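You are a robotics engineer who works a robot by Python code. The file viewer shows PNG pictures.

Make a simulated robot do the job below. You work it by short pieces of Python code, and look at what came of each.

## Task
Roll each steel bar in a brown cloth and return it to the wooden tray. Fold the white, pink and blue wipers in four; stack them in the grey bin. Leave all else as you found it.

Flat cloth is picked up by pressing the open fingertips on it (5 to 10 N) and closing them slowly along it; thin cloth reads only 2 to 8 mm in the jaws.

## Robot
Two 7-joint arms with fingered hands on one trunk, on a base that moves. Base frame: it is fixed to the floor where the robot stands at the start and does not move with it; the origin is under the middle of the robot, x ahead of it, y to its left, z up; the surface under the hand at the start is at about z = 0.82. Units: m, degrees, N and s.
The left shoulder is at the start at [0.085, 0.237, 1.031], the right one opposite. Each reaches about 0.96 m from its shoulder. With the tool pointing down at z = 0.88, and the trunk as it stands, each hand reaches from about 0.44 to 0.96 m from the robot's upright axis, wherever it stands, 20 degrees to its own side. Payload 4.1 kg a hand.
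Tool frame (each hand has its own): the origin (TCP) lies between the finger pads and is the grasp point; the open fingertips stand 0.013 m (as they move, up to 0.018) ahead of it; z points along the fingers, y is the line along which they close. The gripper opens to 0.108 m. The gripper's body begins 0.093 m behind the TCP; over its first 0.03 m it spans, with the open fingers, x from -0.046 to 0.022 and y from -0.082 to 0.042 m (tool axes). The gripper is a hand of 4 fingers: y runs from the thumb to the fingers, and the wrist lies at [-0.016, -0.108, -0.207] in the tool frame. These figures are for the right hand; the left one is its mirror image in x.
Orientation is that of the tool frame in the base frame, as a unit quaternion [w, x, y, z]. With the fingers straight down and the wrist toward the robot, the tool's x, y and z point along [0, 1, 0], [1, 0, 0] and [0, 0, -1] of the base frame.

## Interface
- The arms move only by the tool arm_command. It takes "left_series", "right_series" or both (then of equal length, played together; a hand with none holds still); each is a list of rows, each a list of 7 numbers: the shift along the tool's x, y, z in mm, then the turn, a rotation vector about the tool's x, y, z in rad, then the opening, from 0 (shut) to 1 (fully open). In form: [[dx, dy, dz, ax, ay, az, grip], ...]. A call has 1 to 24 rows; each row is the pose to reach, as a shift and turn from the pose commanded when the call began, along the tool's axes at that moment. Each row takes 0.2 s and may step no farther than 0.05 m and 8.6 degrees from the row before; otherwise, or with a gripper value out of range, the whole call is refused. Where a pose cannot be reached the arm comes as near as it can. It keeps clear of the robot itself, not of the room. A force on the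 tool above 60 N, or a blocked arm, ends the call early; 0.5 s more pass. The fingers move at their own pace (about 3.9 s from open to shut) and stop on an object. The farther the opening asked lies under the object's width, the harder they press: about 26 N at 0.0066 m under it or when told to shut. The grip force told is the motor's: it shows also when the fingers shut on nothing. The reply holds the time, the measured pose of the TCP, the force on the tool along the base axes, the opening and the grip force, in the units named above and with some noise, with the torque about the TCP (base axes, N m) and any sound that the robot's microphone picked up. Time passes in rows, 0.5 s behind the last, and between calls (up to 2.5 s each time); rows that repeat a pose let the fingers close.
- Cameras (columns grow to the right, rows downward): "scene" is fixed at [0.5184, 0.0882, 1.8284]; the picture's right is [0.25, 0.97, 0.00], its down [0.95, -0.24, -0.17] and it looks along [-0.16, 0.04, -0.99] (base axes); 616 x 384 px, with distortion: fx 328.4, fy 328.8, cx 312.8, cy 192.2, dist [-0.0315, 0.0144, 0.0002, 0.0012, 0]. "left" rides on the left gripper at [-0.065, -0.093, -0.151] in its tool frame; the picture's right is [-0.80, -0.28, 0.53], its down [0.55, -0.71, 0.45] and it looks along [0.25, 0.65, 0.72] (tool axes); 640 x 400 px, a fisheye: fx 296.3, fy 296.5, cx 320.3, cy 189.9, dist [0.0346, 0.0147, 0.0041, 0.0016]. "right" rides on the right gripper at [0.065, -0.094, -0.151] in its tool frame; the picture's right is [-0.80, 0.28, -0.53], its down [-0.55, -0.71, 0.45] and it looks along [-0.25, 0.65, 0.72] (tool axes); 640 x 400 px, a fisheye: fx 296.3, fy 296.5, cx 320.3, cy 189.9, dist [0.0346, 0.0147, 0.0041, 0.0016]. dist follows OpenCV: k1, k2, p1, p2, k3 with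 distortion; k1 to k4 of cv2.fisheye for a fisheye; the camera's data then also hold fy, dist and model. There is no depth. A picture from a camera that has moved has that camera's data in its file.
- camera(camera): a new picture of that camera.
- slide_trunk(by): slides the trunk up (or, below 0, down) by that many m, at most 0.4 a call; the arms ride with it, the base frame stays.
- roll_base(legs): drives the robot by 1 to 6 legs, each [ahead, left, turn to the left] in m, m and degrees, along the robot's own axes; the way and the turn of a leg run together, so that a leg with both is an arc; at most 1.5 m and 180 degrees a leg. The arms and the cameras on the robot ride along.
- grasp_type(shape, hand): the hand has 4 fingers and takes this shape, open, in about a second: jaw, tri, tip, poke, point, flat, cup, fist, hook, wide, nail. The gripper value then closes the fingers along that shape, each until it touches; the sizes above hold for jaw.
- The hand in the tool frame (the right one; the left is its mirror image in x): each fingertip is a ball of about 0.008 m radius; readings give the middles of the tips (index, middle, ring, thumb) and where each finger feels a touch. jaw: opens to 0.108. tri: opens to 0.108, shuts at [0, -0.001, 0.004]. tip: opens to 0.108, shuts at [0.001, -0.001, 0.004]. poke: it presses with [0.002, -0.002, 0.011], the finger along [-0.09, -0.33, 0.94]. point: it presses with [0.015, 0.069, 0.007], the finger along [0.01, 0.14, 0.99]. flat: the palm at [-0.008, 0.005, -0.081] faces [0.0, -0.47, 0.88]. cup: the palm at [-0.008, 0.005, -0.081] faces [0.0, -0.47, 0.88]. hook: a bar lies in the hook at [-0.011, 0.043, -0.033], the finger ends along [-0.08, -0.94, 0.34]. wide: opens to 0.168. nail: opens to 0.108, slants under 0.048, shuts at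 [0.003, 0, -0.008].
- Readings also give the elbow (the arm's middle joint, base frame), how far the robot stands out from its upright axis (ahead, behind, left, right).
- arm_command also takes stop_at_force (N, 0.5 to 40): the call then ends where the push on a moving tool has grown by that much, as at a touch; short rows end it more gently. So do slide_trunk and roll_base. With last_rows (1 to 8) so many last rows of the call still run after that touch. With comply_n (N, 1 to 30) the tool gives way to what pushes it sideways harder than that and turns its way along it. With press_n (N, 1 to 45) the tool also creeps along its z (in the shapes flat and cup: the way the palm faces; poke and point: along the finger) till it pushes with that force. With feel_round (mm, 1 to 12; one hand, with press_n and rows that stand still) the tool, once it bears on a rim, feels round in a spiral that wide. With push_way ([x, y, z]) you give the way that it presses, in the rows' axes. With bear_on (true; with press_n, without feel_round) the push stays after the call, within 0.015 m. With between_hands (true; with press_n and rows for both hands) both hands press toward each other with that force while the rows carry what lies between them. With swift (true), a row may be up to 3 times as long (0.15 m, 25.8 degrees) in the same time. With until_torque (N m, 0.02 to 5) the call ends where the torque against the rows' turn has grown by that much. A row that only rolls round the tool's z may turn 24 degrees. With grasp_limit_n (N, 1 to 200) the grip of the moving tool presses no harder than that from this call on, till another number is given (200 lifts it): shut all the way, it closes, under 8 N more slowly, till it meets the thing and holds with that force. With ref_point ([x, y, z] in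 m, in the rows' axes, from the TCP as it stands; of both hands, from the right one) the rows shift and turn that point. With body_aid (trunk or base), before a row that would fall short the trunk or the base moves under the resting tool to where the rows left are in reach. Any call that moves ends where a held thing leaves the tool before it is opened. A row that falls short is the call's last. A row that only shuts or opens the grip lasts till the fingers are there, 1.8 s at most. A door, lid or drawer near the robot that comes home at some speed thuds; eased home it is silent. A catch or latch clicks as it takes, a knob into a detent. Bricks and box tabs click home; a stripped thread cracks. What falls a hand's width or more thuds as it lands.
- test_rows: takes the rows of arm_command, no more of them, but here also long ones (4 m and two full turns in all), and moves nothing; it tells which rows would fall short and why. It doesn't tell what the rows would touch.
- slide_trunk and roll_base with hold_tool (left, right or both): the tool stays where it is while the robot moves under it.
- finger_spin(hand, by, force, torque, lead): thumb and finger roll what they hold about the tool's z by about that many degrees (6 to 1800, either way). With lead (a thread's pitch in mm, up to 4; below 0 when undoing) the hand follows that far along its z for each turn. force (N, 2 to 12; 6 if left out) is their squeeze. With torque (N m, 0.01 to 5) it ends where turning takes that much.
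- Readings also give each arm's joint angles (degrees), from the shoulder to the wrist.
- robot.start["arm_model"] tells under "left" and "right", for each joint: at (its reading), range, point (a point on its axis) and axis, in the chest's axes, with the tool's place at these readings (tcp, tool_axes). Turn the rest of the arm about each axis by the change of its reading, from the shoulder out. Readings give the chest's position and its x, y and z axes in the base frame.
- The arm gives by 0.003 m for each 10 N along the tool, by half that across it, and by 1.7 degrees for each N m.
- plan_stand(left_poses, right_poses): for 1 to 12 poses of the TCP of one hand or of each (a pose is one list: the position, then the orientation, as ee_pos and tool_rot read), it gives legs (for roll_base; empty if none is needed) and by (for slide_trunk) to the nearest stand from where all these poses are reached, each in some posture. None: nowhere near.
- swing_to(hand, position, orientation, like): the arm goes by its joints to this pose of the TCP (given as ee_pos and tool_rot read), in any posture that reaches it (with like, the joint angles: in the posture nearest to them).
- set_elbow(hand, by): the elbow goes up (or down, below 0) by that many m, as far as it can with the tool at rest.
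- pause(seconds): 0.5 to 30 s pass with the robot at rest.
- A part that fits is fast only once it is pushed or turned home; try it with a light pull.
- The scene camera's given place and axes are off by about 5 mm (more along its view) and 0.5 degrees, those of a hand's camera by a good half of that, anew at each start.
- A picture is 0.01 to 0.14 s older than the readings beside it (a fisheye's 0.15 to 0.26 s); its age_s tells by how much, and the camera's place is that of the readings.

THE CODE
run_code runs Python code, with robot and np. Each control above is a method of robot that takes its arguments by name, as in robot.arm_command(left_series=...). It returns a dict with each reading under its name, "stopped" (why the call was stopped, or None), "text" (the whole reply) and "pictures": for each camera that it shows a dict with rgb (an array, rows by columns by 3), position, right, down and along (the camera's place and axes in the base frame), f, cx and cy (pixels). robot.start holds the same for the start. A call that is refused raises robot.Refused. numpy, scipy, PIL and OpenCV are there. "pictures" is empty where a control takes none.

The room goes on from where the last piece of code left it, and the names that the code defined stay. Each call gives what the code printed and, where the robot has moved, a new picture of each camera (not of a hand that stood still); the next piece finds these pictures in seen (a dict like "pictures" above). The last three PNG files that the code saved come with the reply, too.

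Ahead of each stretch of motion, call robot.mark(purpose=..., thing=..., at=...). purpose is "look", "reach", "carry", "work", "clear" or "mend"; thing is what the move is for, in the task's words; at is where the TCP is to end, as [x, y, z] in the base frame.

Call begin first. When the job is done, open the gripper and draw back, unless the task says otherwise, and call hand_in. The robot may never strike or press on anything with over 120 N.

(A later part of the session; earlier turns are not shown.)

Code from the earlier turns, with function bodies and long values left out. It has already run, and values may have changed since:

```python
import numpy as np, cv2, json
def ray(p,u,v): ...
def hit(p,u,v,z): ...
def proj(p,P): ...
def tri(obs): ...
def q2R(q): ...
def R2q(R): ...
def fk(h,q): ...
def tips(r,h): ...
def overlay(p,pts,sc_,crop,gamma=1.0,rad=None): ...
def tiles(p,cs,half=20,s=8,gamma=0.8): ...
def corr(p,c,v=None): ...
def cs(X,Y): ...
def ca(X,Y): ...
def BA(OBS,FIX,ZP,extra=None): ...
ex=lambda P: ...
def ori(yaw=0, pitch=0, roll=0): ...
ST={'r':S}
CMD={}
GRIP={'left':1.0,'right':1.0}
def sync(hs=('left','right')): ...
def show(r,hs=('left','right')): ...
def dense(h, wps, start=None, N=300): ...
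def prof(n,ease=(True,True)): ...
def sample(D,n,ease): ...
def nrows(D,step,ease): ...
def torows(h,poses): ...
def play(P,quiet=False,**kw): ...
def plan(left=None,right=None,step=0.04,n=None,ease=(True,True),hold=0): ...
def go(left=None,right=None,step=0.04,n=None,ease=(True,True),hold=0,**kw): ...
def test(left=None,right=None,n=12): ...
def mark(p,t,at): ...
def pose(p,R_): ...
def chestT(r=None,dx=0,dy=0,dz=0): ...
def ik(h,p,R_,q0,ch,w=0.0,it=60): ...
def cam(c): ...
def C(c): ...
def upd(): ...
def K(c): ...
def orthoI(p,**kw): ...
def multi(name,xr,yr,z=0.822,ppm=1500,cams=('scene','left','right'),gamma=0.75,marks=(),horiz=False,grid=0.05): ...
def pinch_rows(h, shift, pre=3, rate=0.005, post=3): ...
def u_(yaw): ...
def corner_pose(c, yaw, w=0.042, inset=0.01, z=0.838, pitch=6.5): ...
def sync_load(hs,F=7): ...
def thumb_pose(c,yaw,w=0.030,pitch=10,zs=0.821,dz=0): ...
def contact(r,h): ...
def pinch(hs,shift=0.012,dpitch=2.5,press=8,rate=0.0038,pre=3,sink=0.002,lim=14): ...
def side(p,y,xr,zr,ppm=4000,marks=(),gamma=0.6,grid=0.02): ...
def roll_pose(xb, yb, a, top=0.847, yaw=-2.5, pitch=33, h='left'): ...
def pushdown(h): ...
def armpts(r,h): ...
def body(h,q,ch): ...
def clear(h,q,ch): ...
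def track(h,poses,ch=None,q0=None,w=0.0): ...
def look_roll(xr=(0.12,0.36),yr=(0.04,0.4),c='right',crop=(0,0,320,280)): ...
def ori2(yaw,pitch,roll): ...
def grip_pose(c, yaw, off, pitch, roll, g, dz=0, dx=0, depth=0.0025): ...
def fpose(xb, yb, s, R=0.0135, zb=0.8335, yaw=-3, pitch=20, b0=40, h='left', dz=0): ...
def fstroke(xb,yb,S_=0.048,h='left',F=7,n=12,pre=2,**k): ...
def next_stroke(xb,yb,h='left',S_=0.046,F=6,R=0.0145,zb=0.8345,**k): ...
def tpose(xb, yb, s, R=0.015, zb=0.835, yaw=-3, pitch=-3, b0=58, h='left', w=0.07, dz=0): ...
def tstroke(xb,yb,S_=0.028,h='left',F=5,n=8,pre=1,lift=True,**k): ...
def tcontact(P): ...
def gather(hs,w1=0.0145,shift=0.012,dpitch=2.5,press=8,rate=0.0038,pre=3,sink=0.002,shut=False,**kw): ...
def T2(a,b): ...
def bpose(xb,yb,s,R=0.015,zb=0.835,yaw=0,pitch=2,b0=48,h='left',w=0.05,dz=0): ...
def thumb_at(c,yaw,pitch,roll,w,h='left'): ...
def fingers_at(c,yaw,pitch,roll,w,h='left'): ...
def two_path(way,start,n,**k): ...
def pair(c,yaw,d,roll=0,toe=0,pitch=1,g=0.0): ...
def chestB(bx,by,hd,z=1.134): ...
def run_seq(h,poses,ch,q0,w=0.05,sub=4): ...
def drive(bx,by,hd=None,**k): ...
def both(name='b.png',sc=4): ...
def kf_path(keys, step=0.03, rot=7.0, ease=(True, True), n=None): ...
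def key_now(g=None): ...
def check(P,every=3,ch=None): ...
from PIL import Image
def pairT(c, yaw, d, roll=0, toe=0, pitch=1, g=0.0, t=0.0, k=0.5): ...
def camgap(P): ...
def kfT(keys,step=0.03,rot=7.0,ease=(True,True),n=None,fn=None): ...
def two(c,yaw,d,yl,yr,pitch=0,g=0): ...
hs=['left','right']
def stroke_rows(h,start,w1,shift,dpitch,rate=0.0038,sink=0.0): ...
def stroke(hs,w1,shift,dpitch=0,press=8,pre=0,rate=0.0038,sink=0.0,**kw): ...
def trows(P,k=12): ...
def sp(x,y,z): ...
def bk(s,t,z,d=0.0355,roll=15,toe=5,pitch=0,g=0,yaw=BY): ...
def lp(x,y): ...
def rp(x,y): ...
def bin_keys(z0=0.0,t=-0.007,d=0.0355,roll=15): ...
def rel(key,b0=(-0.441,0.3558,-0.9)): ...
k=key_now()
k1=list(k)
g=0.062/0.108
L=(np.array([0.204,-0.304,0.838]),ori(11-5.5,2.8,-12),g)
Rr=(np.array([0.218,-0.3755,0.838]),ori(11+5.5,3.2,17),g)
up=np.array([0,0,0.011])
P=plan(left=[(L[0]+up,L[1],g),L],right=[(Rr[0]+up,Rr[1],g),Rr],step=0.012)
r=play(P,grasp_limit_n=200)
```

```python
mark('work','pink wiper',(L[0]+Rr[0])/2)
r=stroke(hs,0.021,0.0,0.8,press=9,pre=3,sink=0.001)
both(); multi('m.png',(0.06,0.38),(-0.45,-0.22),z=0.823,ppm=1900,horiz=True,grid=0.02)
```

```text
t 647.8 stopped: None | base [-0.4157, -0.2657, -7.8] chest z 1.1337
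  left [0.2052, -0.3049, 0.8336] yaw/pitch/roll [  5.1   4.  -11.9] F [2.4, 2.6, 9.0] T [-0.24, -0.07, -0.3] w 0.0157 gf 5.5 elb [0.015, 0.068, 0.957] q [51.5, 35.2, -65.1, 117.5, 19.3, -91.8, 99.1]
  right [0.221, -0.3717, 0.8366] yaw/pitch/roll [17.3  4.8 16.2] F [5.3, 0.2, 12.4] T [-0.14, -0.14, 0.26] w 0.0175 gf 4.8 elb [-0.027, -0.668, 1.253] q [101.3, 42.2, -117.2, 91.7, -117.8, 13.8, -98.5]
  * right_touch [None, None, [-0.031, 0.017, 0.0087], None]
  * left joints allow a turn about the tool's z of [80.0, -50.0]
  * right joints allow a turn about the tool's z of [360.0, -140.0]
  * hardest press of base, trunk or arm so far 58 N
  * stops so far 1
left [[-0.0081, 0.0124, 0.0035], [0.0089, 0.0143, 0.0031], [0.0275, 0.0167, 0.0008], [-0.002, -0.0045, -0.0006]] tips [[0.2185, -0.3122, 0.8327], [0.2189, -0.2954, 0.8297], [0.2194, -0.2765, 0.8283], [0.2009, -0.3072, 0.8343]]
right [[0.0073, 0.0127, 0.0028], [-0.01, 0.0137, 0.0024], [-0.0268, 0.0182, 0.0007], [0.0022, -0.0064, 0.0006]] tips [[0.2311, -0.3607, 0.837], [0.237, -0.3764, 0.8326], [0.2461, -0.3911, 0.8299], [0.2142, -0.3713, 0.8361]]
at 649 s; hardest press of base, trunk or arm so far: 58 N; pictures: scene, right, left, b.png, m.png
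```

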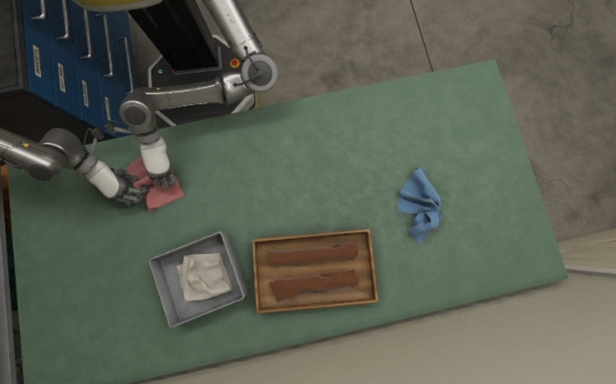

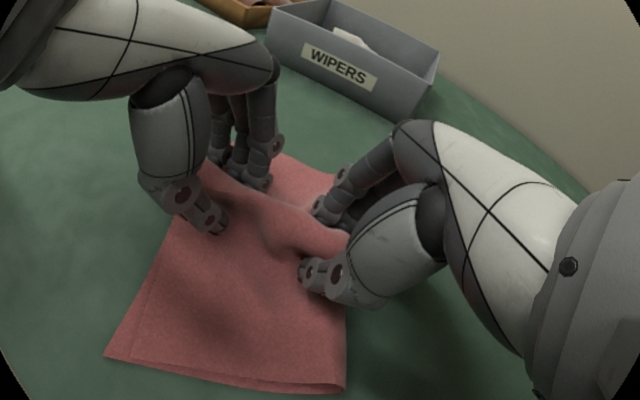

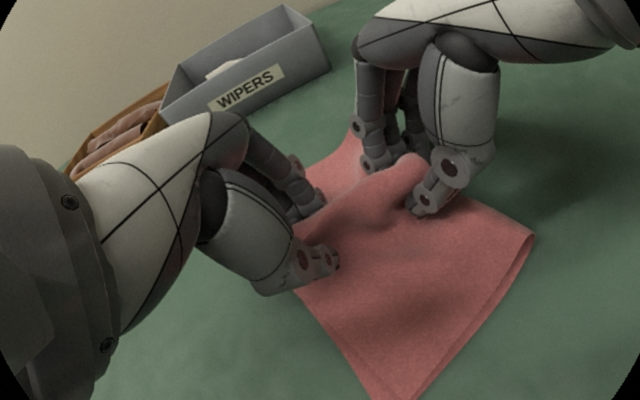

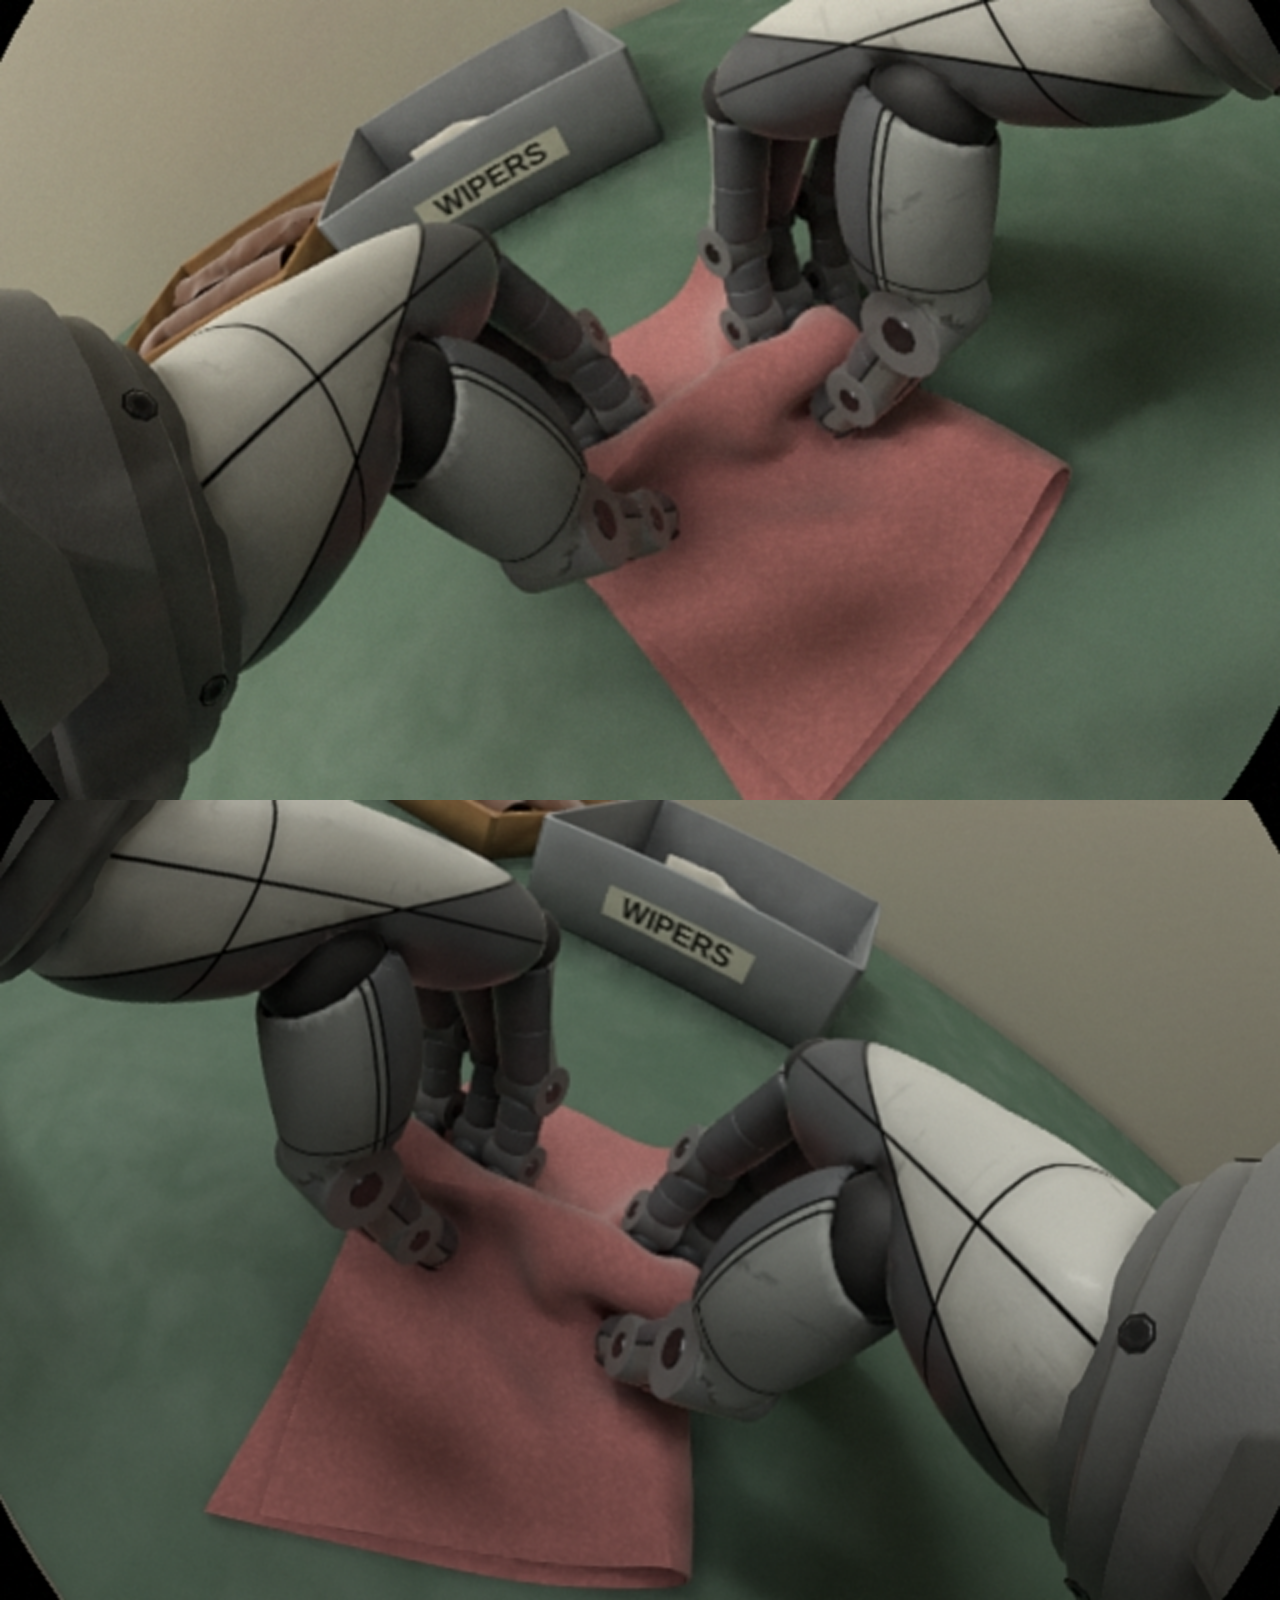

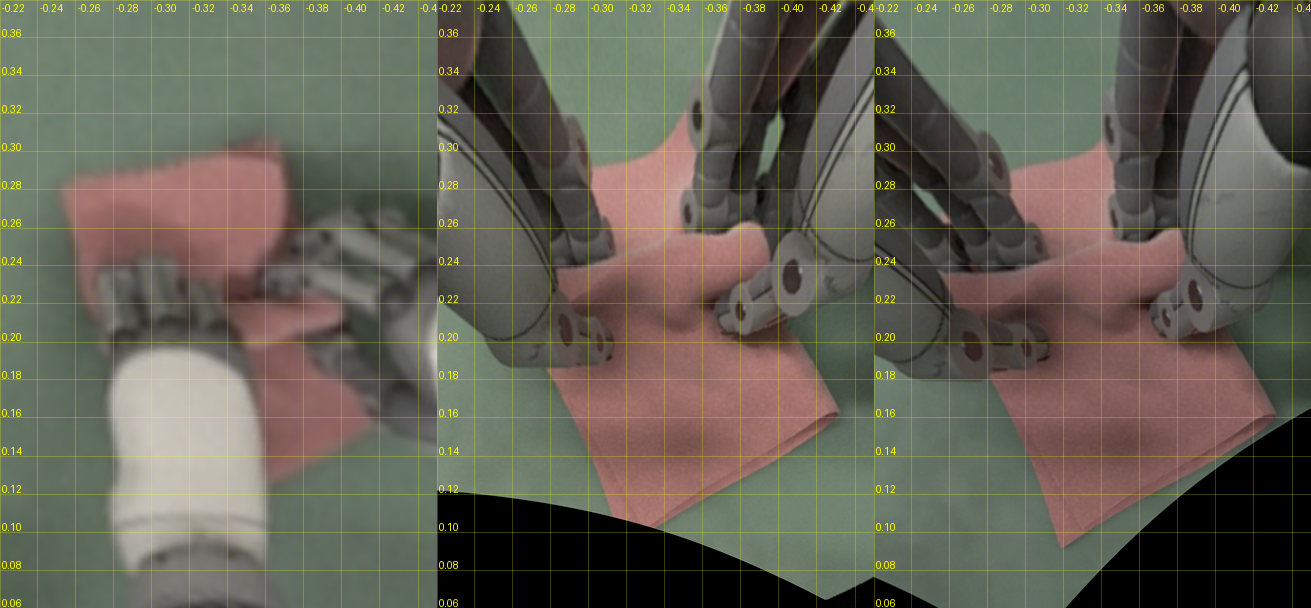

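```python
mark('mend','pink wiper',[0.1995,-0.310,0.838])
r=gather(['right'],w1=0.021,shift=0,dpitch=0.3,press=7,pre=0,sink=0,shut=True,grasp_limit_n=14)
p0,R0=CMD['left']; g=0.036/0.108
L=(np.array([0.199,-0.3095,0.8395]),ori(15,3.5,-15),g)
P=plan(left=[(p0+[0,0,0.011],R0,0.023/0.108),(np.array([0.2005,-0.308,0.8465]),ori(13,3.5,-14.5),g),L],step=0.008)
Pc={'left':P['left'],'right':[(*CMD['right'],0)]*len(P['left'])}; print(len(P['left']),camgap(Pc))
Lf=(L[0]-u_(15)*0.014,L[1],0); print(camgap({'left':[Lf],'right':[(*CMD['right'],0)]}))
```

```text
t 650.1 stopped: None | base [-0.4157, -0.2657, -7.8] chest z 1.1336
  right [0.2197, -0.3728, 0.8369] yaw/pitch/roll [17.2  5.  16.5] F [2.7, 1.5, 8.1] T [-0.01, -0.31, 0.05] w 0.0095 gf 13.9 elb [-0.028, -0.674, 1.249] q [100.5, 42.9, -115.9, 92.3, -119.0, 14.6, -98.1]
  * left_mean force [0.48, 3.8, 10.22]
  * right_mean force [3.27, 1.44, 9.04]
  * right_touch [None, None, [-0.0308, 0.0098, 0.0093], None]
  * right joints allow a turn about the tool's z of [360.0, -140.0]
  * hardest press of base, trunk or arm so far 58 N
  * stops so far 1
right [[0.0079, 0.0103, 0.0043], [-0.008, 0.0123, 0.0033], [-0.027, 0.0122, 0.0012], [0.0007, -0.0069, 0.0007]] tips z [0.8359 0.8325 0.8291 0.8359]
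11 0.02443060442624867
0.027201869479915684
at 650 s; hardest press of base, trunk or arm so far: 58 N; pictures: scene, right
```

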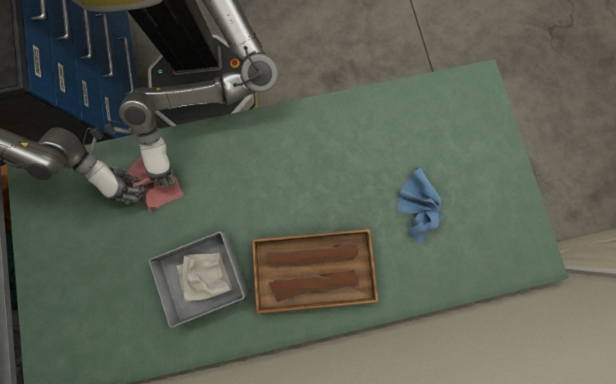

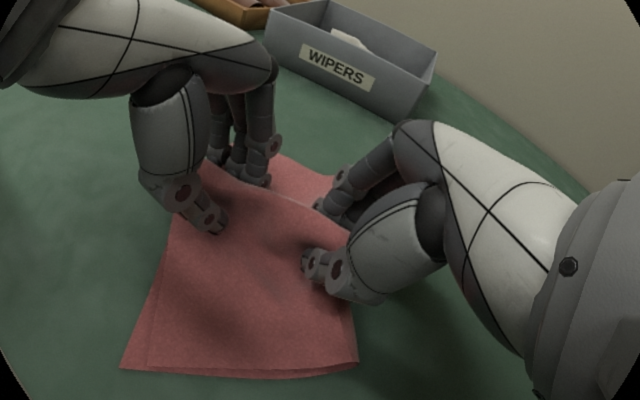

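```python
both(); multi('m.png',(0.06,0.38),(-0.45,-0.22),z=0.823,ppm=1900,horiz=True,grid=0.02)
Image.fromarray(np.vstack([overlay(K('right'),[],5,(140,130,380,290),0.75),overlay(K('left'),[],5,(260,130,500,290),0.75)])).save('z.png')
for h in hs: print(tips(ST['r'],h).round(4))
show(ST['r'])
```

```text
[[ 0.2199 -0.3118  0.8328]
 [ 0.219  -0.2955  0.8303]
 [ 0.2195 -0.2767  0.8289]
 [ 0.1949 -0.3074  0.8315]]
[[ 0.2273 -0.3615  0.8359]
 [ 0.2338 -0.3758  0.8325]
 [ 0.239  -0.3939  0.8291]
 [ 0.2129 -0.3738  0.8359]]
t 650.1 stopped: None | base [-0.4157, -0.2657, -7.8] chest z 1.1336
  left [0.2054, -0.3051, 0.8342] yaw/pitch/roll [  5.4   4.  -11.9] F [0.3, 3.8, 10.4] T [-0.35, -0.14, -0.28] w 0.0134 gf 0.3 elb [0.016, 0.068, 0.957] q [51.5, 35.2, -64.9, 117.4, 19.5, -91.8, 99.2]
  right [0.2197, -0.3728, 0.8369] yaw/pitch/roll [17.2  5.  16.5] F [2.7, 1.5, 8.1] T [-0.01, -0.31, 0.05] w 0.0095 gf 13.9 elb [-0.028, -0.674, 1.249] q [100.5, 42.9, -115.9, 92.3, -119.0, 14.6, -98.1]
  * left_mean force [0.48, 3.8, 10.22]
  * right_mean force [3.27, 1.44, 9.04]
  * right_touch [None, None, [-0.0308, 0.0098, 0.0093], None]
  * right joints allow a turn about the tool's z of [360.0, -140.0]
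  * hardest press of base, trunk or arm so far 58 N
  * stops so far 1
at 650 s; hardest press of base, trunk or arm so far: 58 N; pictures: b.png, m.png, z.png
```

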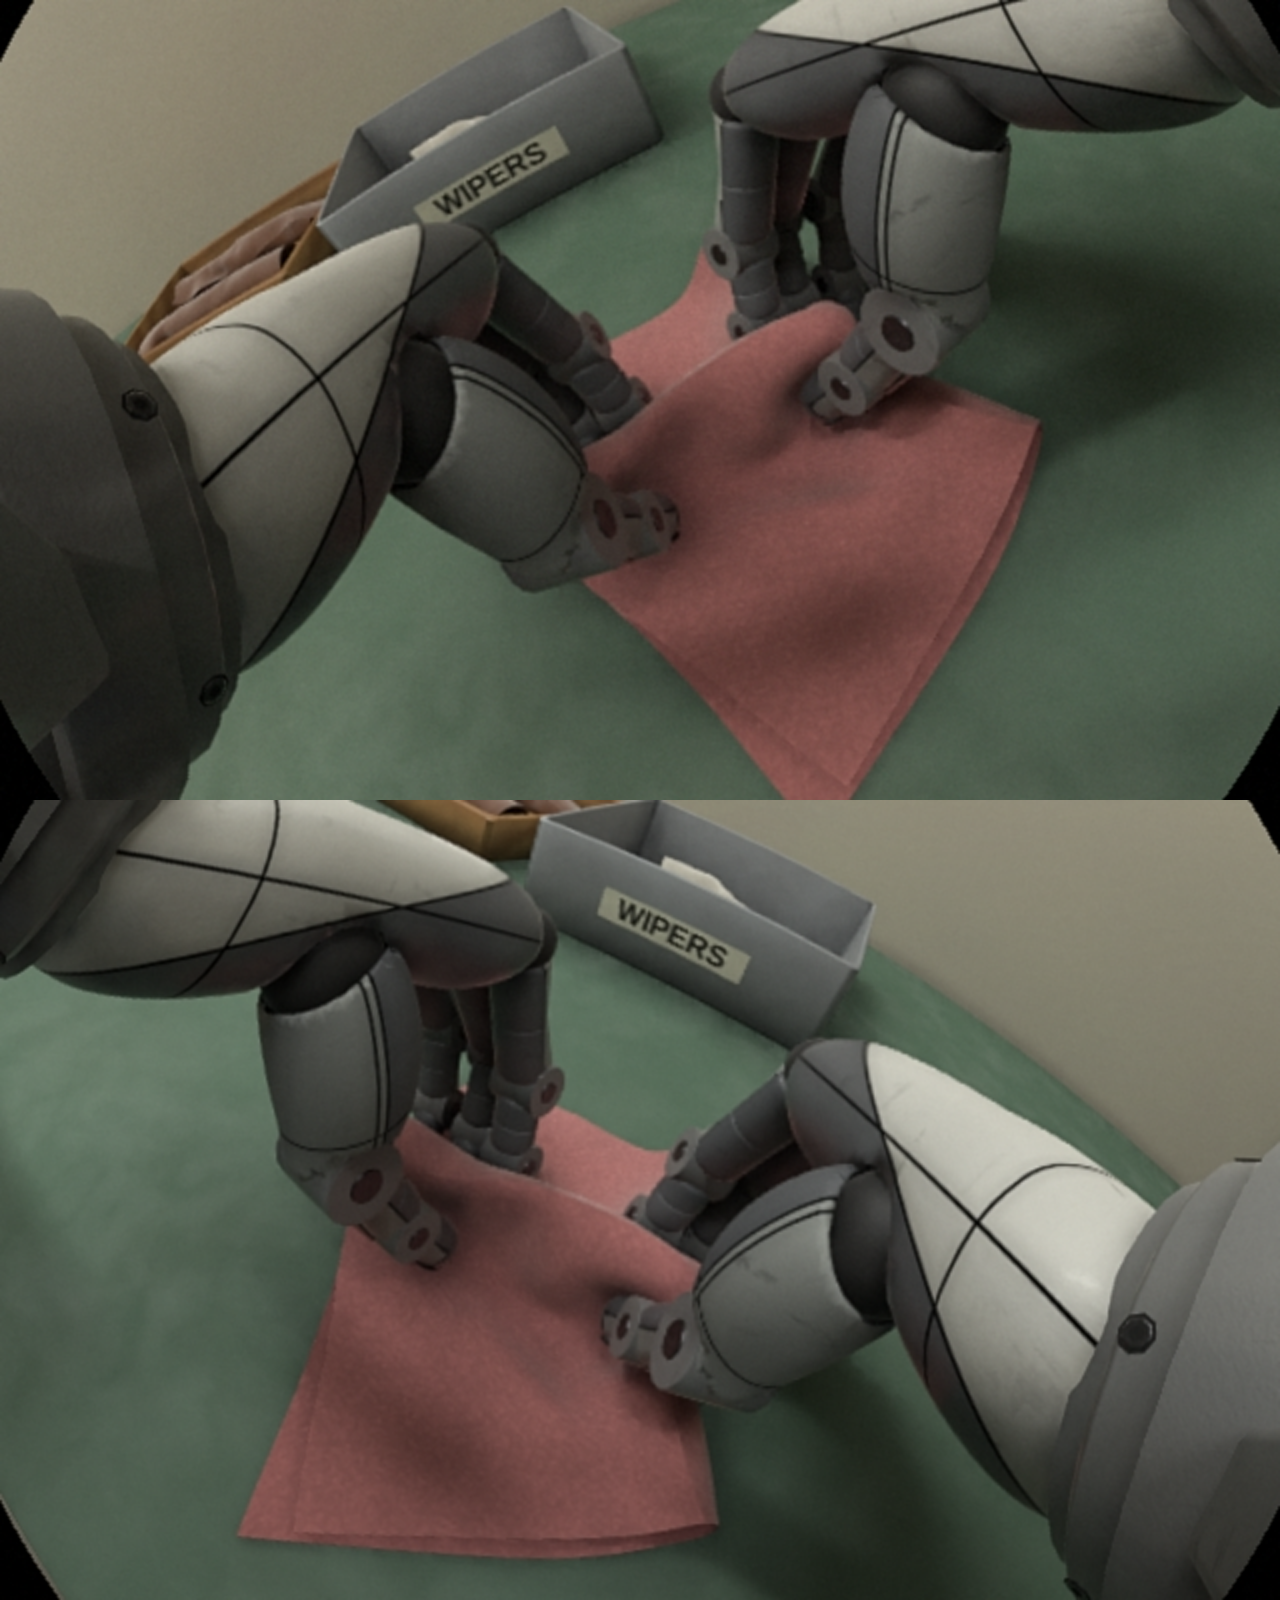

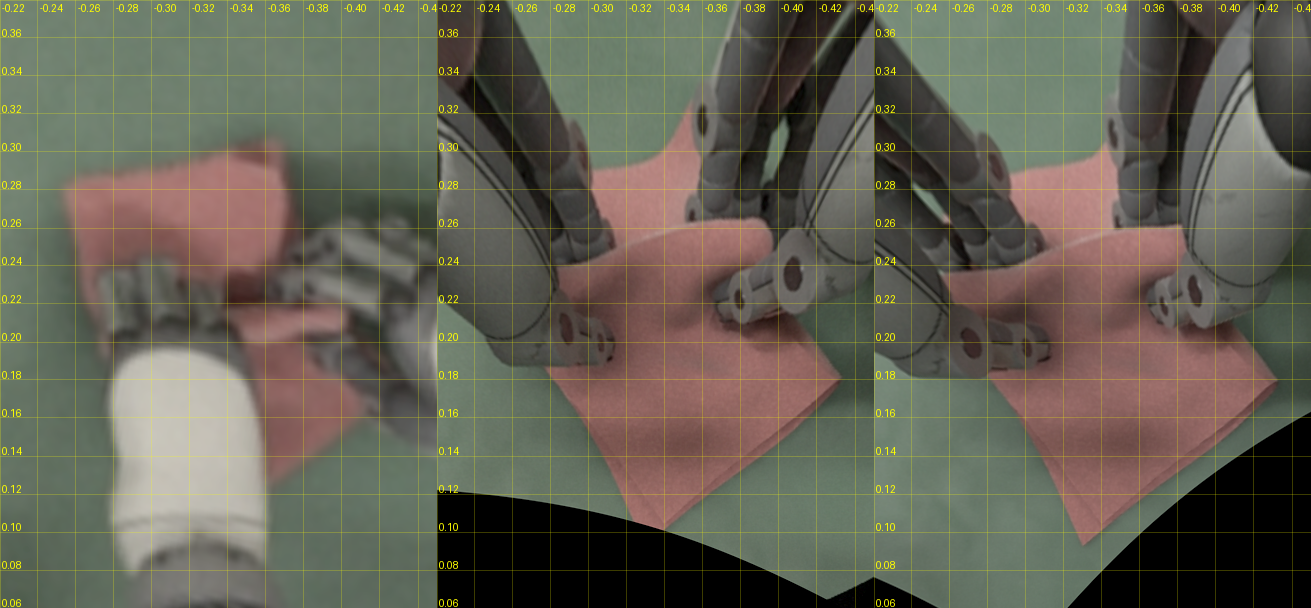

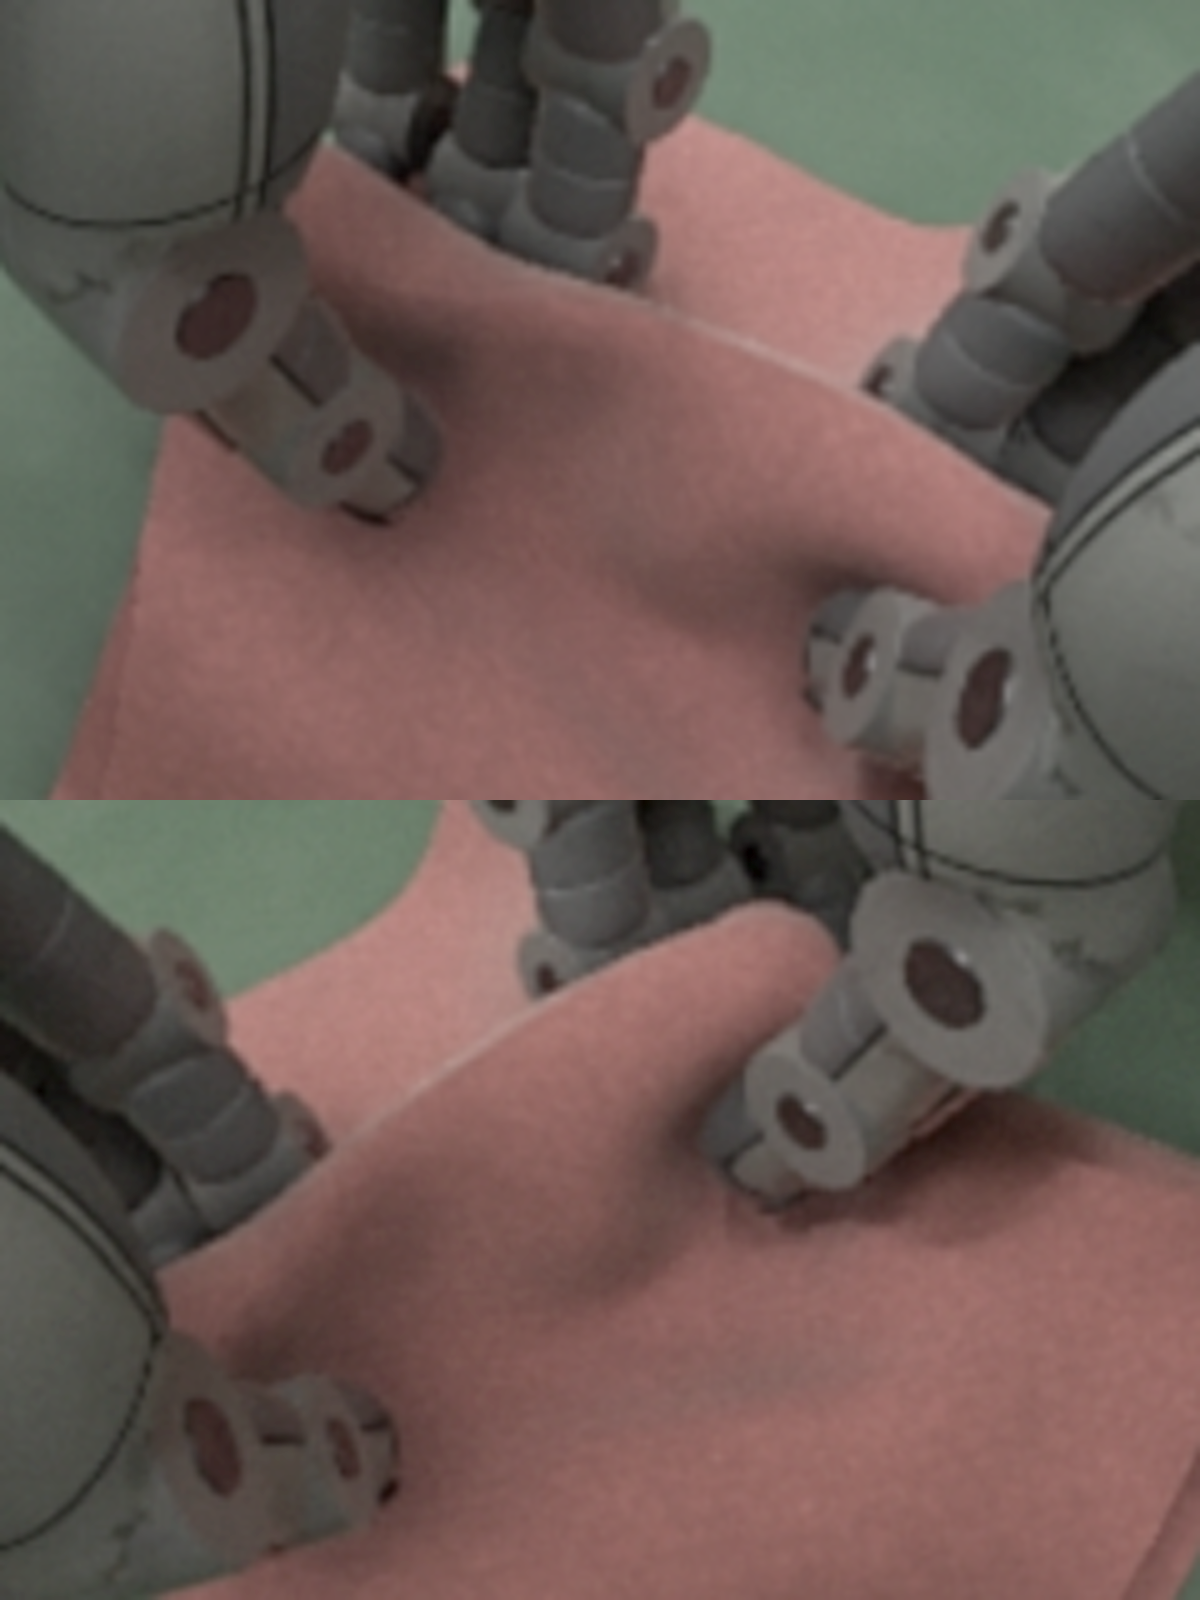

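```python
Rc=(*CMD['right'],0)
for yw in (4,6,8,10):
    for rl in (-13,-15,-17):
        a=(np.array([0.195,-0.3075,0.837]),ori(yw,3.2,rl),0); b=(np.array([0.178,-0.313,0.836]),ori(yw,4,rl),0)
        print(yw,rl,round(camgap({'left':[a],'right':[Rc]}),4),round(camgap({'left':[b],'right':[Rc]}),4))
print(camgap({'left':[(*CMD['left'],0)],'right':[Rc]}))
```

```text
4 -13 0.0414 0.0471
4 -15 0.0467 0.0513
4 -17 0.0521 0.0557
6 -13 0.0377 0.0437
6 -15 0.0431 0.0479
6 -17 0.0485 0.0523
8 -13 0.0341 0.0403
8 -15 0.0395 0.0445
8 -17 0.045 0.0489
10 -13 0.0304 0.0369
10 -15 0.0359 0.0411
10 -17 0.0414 0.0456
0.03630674590456525
at 650 s; hardest press of base, trunk or arm so far: 58 N; pictures: none, as the robot has not moved
```

```python
p0,R0=CMD['left']; g=0.037/0.108
L=(np.array([0.1955,-0.3075,0.8375]),ori(7,3.2,-14.5),g)
P=plan(left=[(p0+[0,0,0.010],ori(5.5,2,-13),0.022/0.108),(np.array([0.197,-0.307,0.8435]),ori(7,2.5,-14.5),g),L],step=0.008)
Pc={'left':P['left'],'right':[Rc]*len(P['left'])}; print(len(P['left']),camgap(Pc))
mark('mend','pink wiper',L[0])
r=play(P)
both(); multi('m.png',(0.06,0.38),(-0.45,-0.22),z=0.823,ppm=1900,horiz=True,grid=0.02)
for h in hs: print(tips(ST['r'],h).round(4))
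```

```text
6 0.036635828056502895
t 651.9 stopped: None | base [-0.4157, -0.2657, -7.8] chest z 1.1335
  left [0.1946, -0.3082, 0.8365] yaw/pitch/roll [  7.5   2.7 -14.3] F [2.1, 1.8, 2.9] T [-0.34, 0.29, -0.27] w 0.0342 gf 0.1 elb [0.011, 0.068, 0.949] q [50.2, 34.7, -63.8, 119.3, 19.2, -93.4, 101.7]
  * right_touch [None, None, [-0.0311, 0.0065, 0.0092], None]
  * left joints allow a turn about the tool's z of [90.0, -70.0]
  * hardest press of base, trunk or arm so far 58 N
  * stops so far 1
Traceback (most recent call last):
  File "code237", line 7, in <module>
    both(); multi('m.png',(0.06,0.38),(-0.45,-0.22),z=0.823,ppm=1900,horiz=True,grid=0.02)
    ~~~~^^
  File "code142", line 10, in both
    Image.fromarray(np.vstack([overlay(K('left'),[],2,(0,0,640,400),1.0),overlay(K('right'),[],2,(0,0,640,400),1.0)])).save(name)
                                       ~^^^^^^^^
  File "code26", line 7, in K
    def K(c): return corr(LAST[c],c)
                     ~~~~^^^^^^^^^^^
  File "code6", line 6, in corr
    Rm=Rc(p); q=dict(p); q['position']=np.array(p['position'])+Rm.T@v[:3]
TypeError: 'tuple' object is not callable
at 652 s; hardest press of base, trunk or arm so far: 58 N; pictures: scene, left
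```

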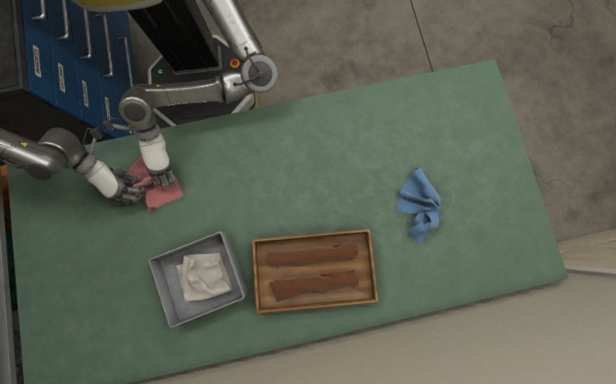

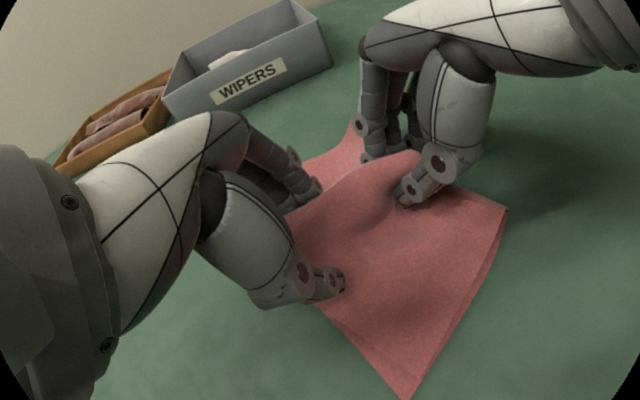

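```python
def Rc(p): return np.array([p['right'],p['down'],p['along']])
both(); multi('m.png',(0.06,0.38),(-0.45,-0.22),z=0.823,ppm=1900,horiz=True,grid=0.02)
for h in hs: print(tips(ST['r'],h).round(4))
```

```text
[[ 0.2215 -0.3133  0.8361]
 [ 0.2198 -0.2953  0.8319]
 [ 0.2167 -0.2784  0.8307]
 [ 0.1693 -0.3109  0.8323]]
[[ 0.2268 -0.3606  0.8371]
 [ 0.2338 -0.3778  0.8332]
 [ 0.2357 -0.3953  0.8292]
 [ 0.2128 -0.3726  0.8354]]
at 652 s; hardest press of base, trunk or arm so far: 58 N; pictures: b.png, m.png
```

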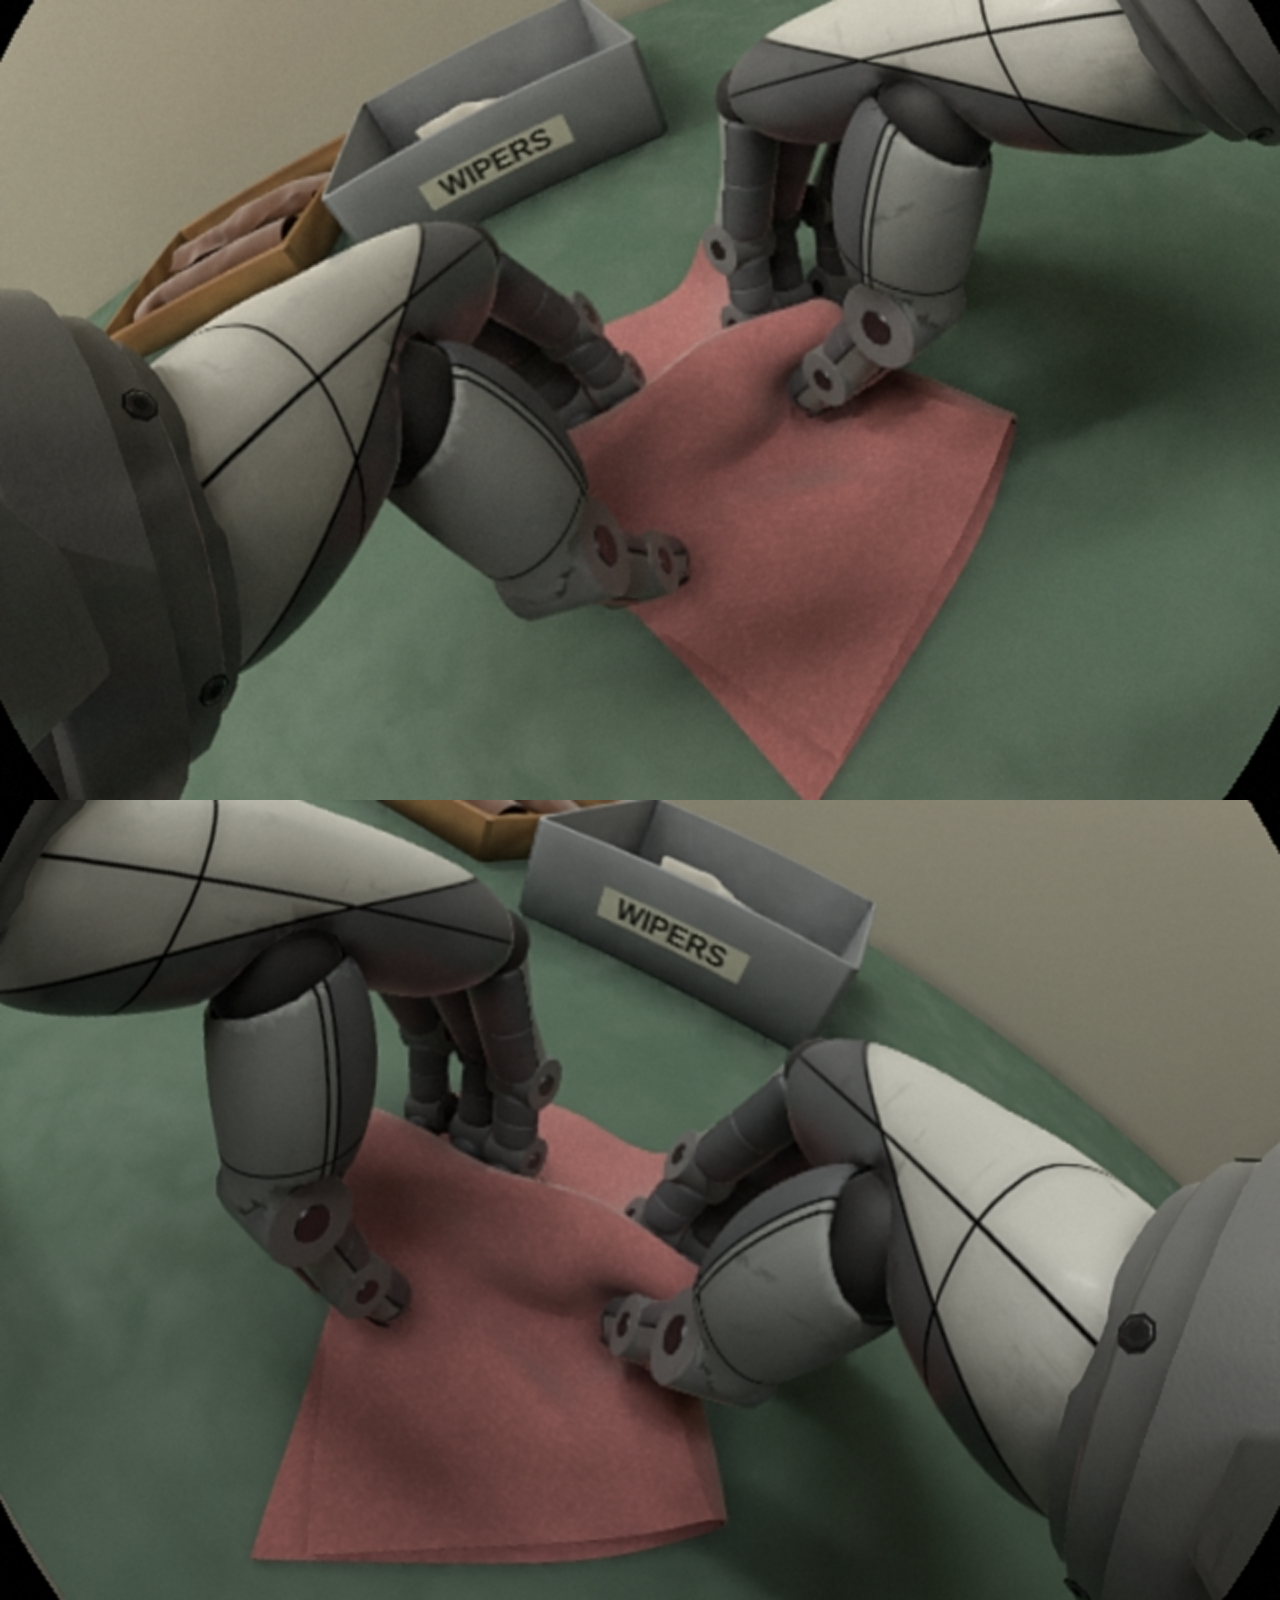

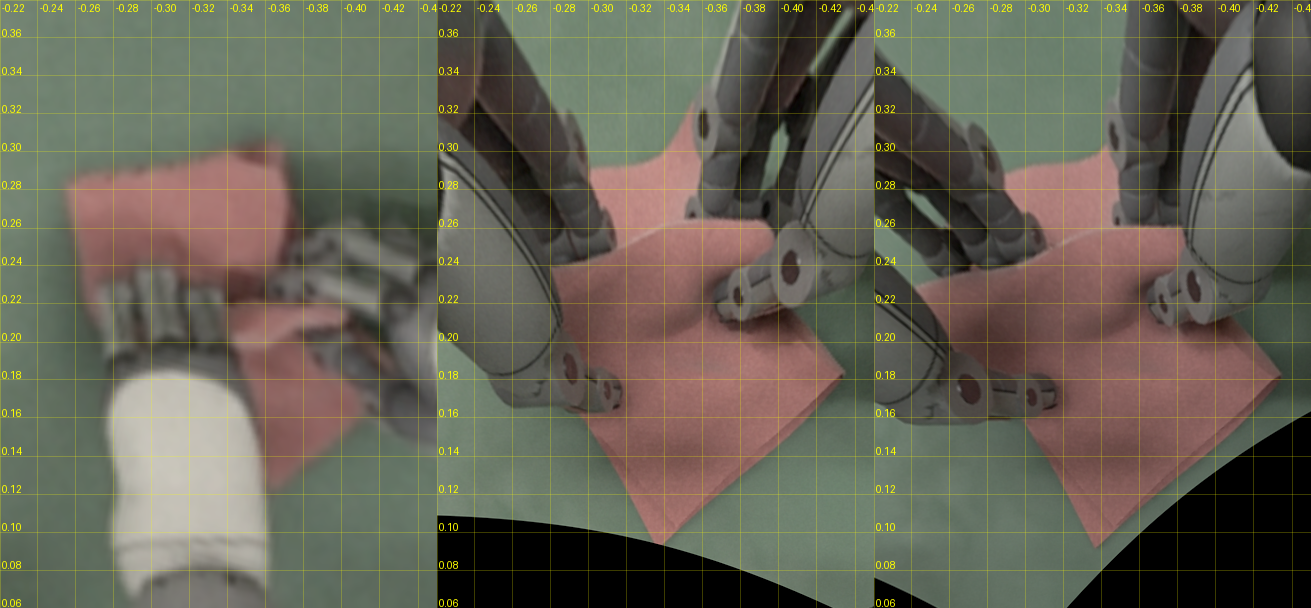

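```python
mark('mend','pink wiper',[0.178,-0.31,0.836])
r=gather(['left'],w1=0.0145,shift=-0.018,dpitch=0.8,press=8,pre=3,sink=0.001,shut=True,grasp_limit_n=14)
both(); multi('m.png',(0.06,0.38),(-0.45,-0.22),z=0.823,ppm=1900,horiz=True,grid=0.02)
for h in hs: print(tips(ST['r'],h).round(4), r[h+'_gripper_width'])
```

```text
t 655.1 stopped: None | base [-0.4157, -0.2657, -7.8] chest z 1.1336
  left [0.1794, -0.3122, 0.8348] yaw/pitch/roll [  7.3   3.9 -14.3] F [7.5, 0.4, 9.9] T [-0.09, 0.03, -0.2] w 0.0122 gf 14.4 elb [0.007, 0.064, 0.941] q [49.2, 33.7, -64.9, 121.1, 16.4, -95.4, 102.7]
  * left_mean force [7.48, 0.21, 8.91]
  * right_mean force [-0.22, 1.72, 8.61]
  * right_touch [None, None, [-0.0308, 0.0069, 0.0095], None]
  * left joints allow a turn about the tool's z of [90.0, -50.0]
  * hardest press of base, trunk or arm so far 58 N
  * stops so far 1
left [[-0.0083, 0.0122, 0.0039], [0.0089, 0.0121, 0.0021], [0.0267, 0.0118, -0.0014], [-0.0021, -0.0058, -0.0007]] tips z [0.8339 0.8314 0.8303 0.8356]
[[ 0.1929 -0.3194  0.8339]
 [ 0.1905 -0.3024  0.8314]
 [ 0.1876 -0.2845  0.8303]
 [ 0.1739 -0.3149  0.8356]] 0.0122
[[ 0.2248 -0.36    0.8365]
 [ 0.2335 -0.3781  0.8309]
 [ 0.2341 -0.3943  0.8299]
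 [ 0.2116 -0.372   0.8352]] 0.0071
at 656 s; hardest press of base, trunk or arm so far: 58 N; pictures: scene, left, b.png, m.png
```

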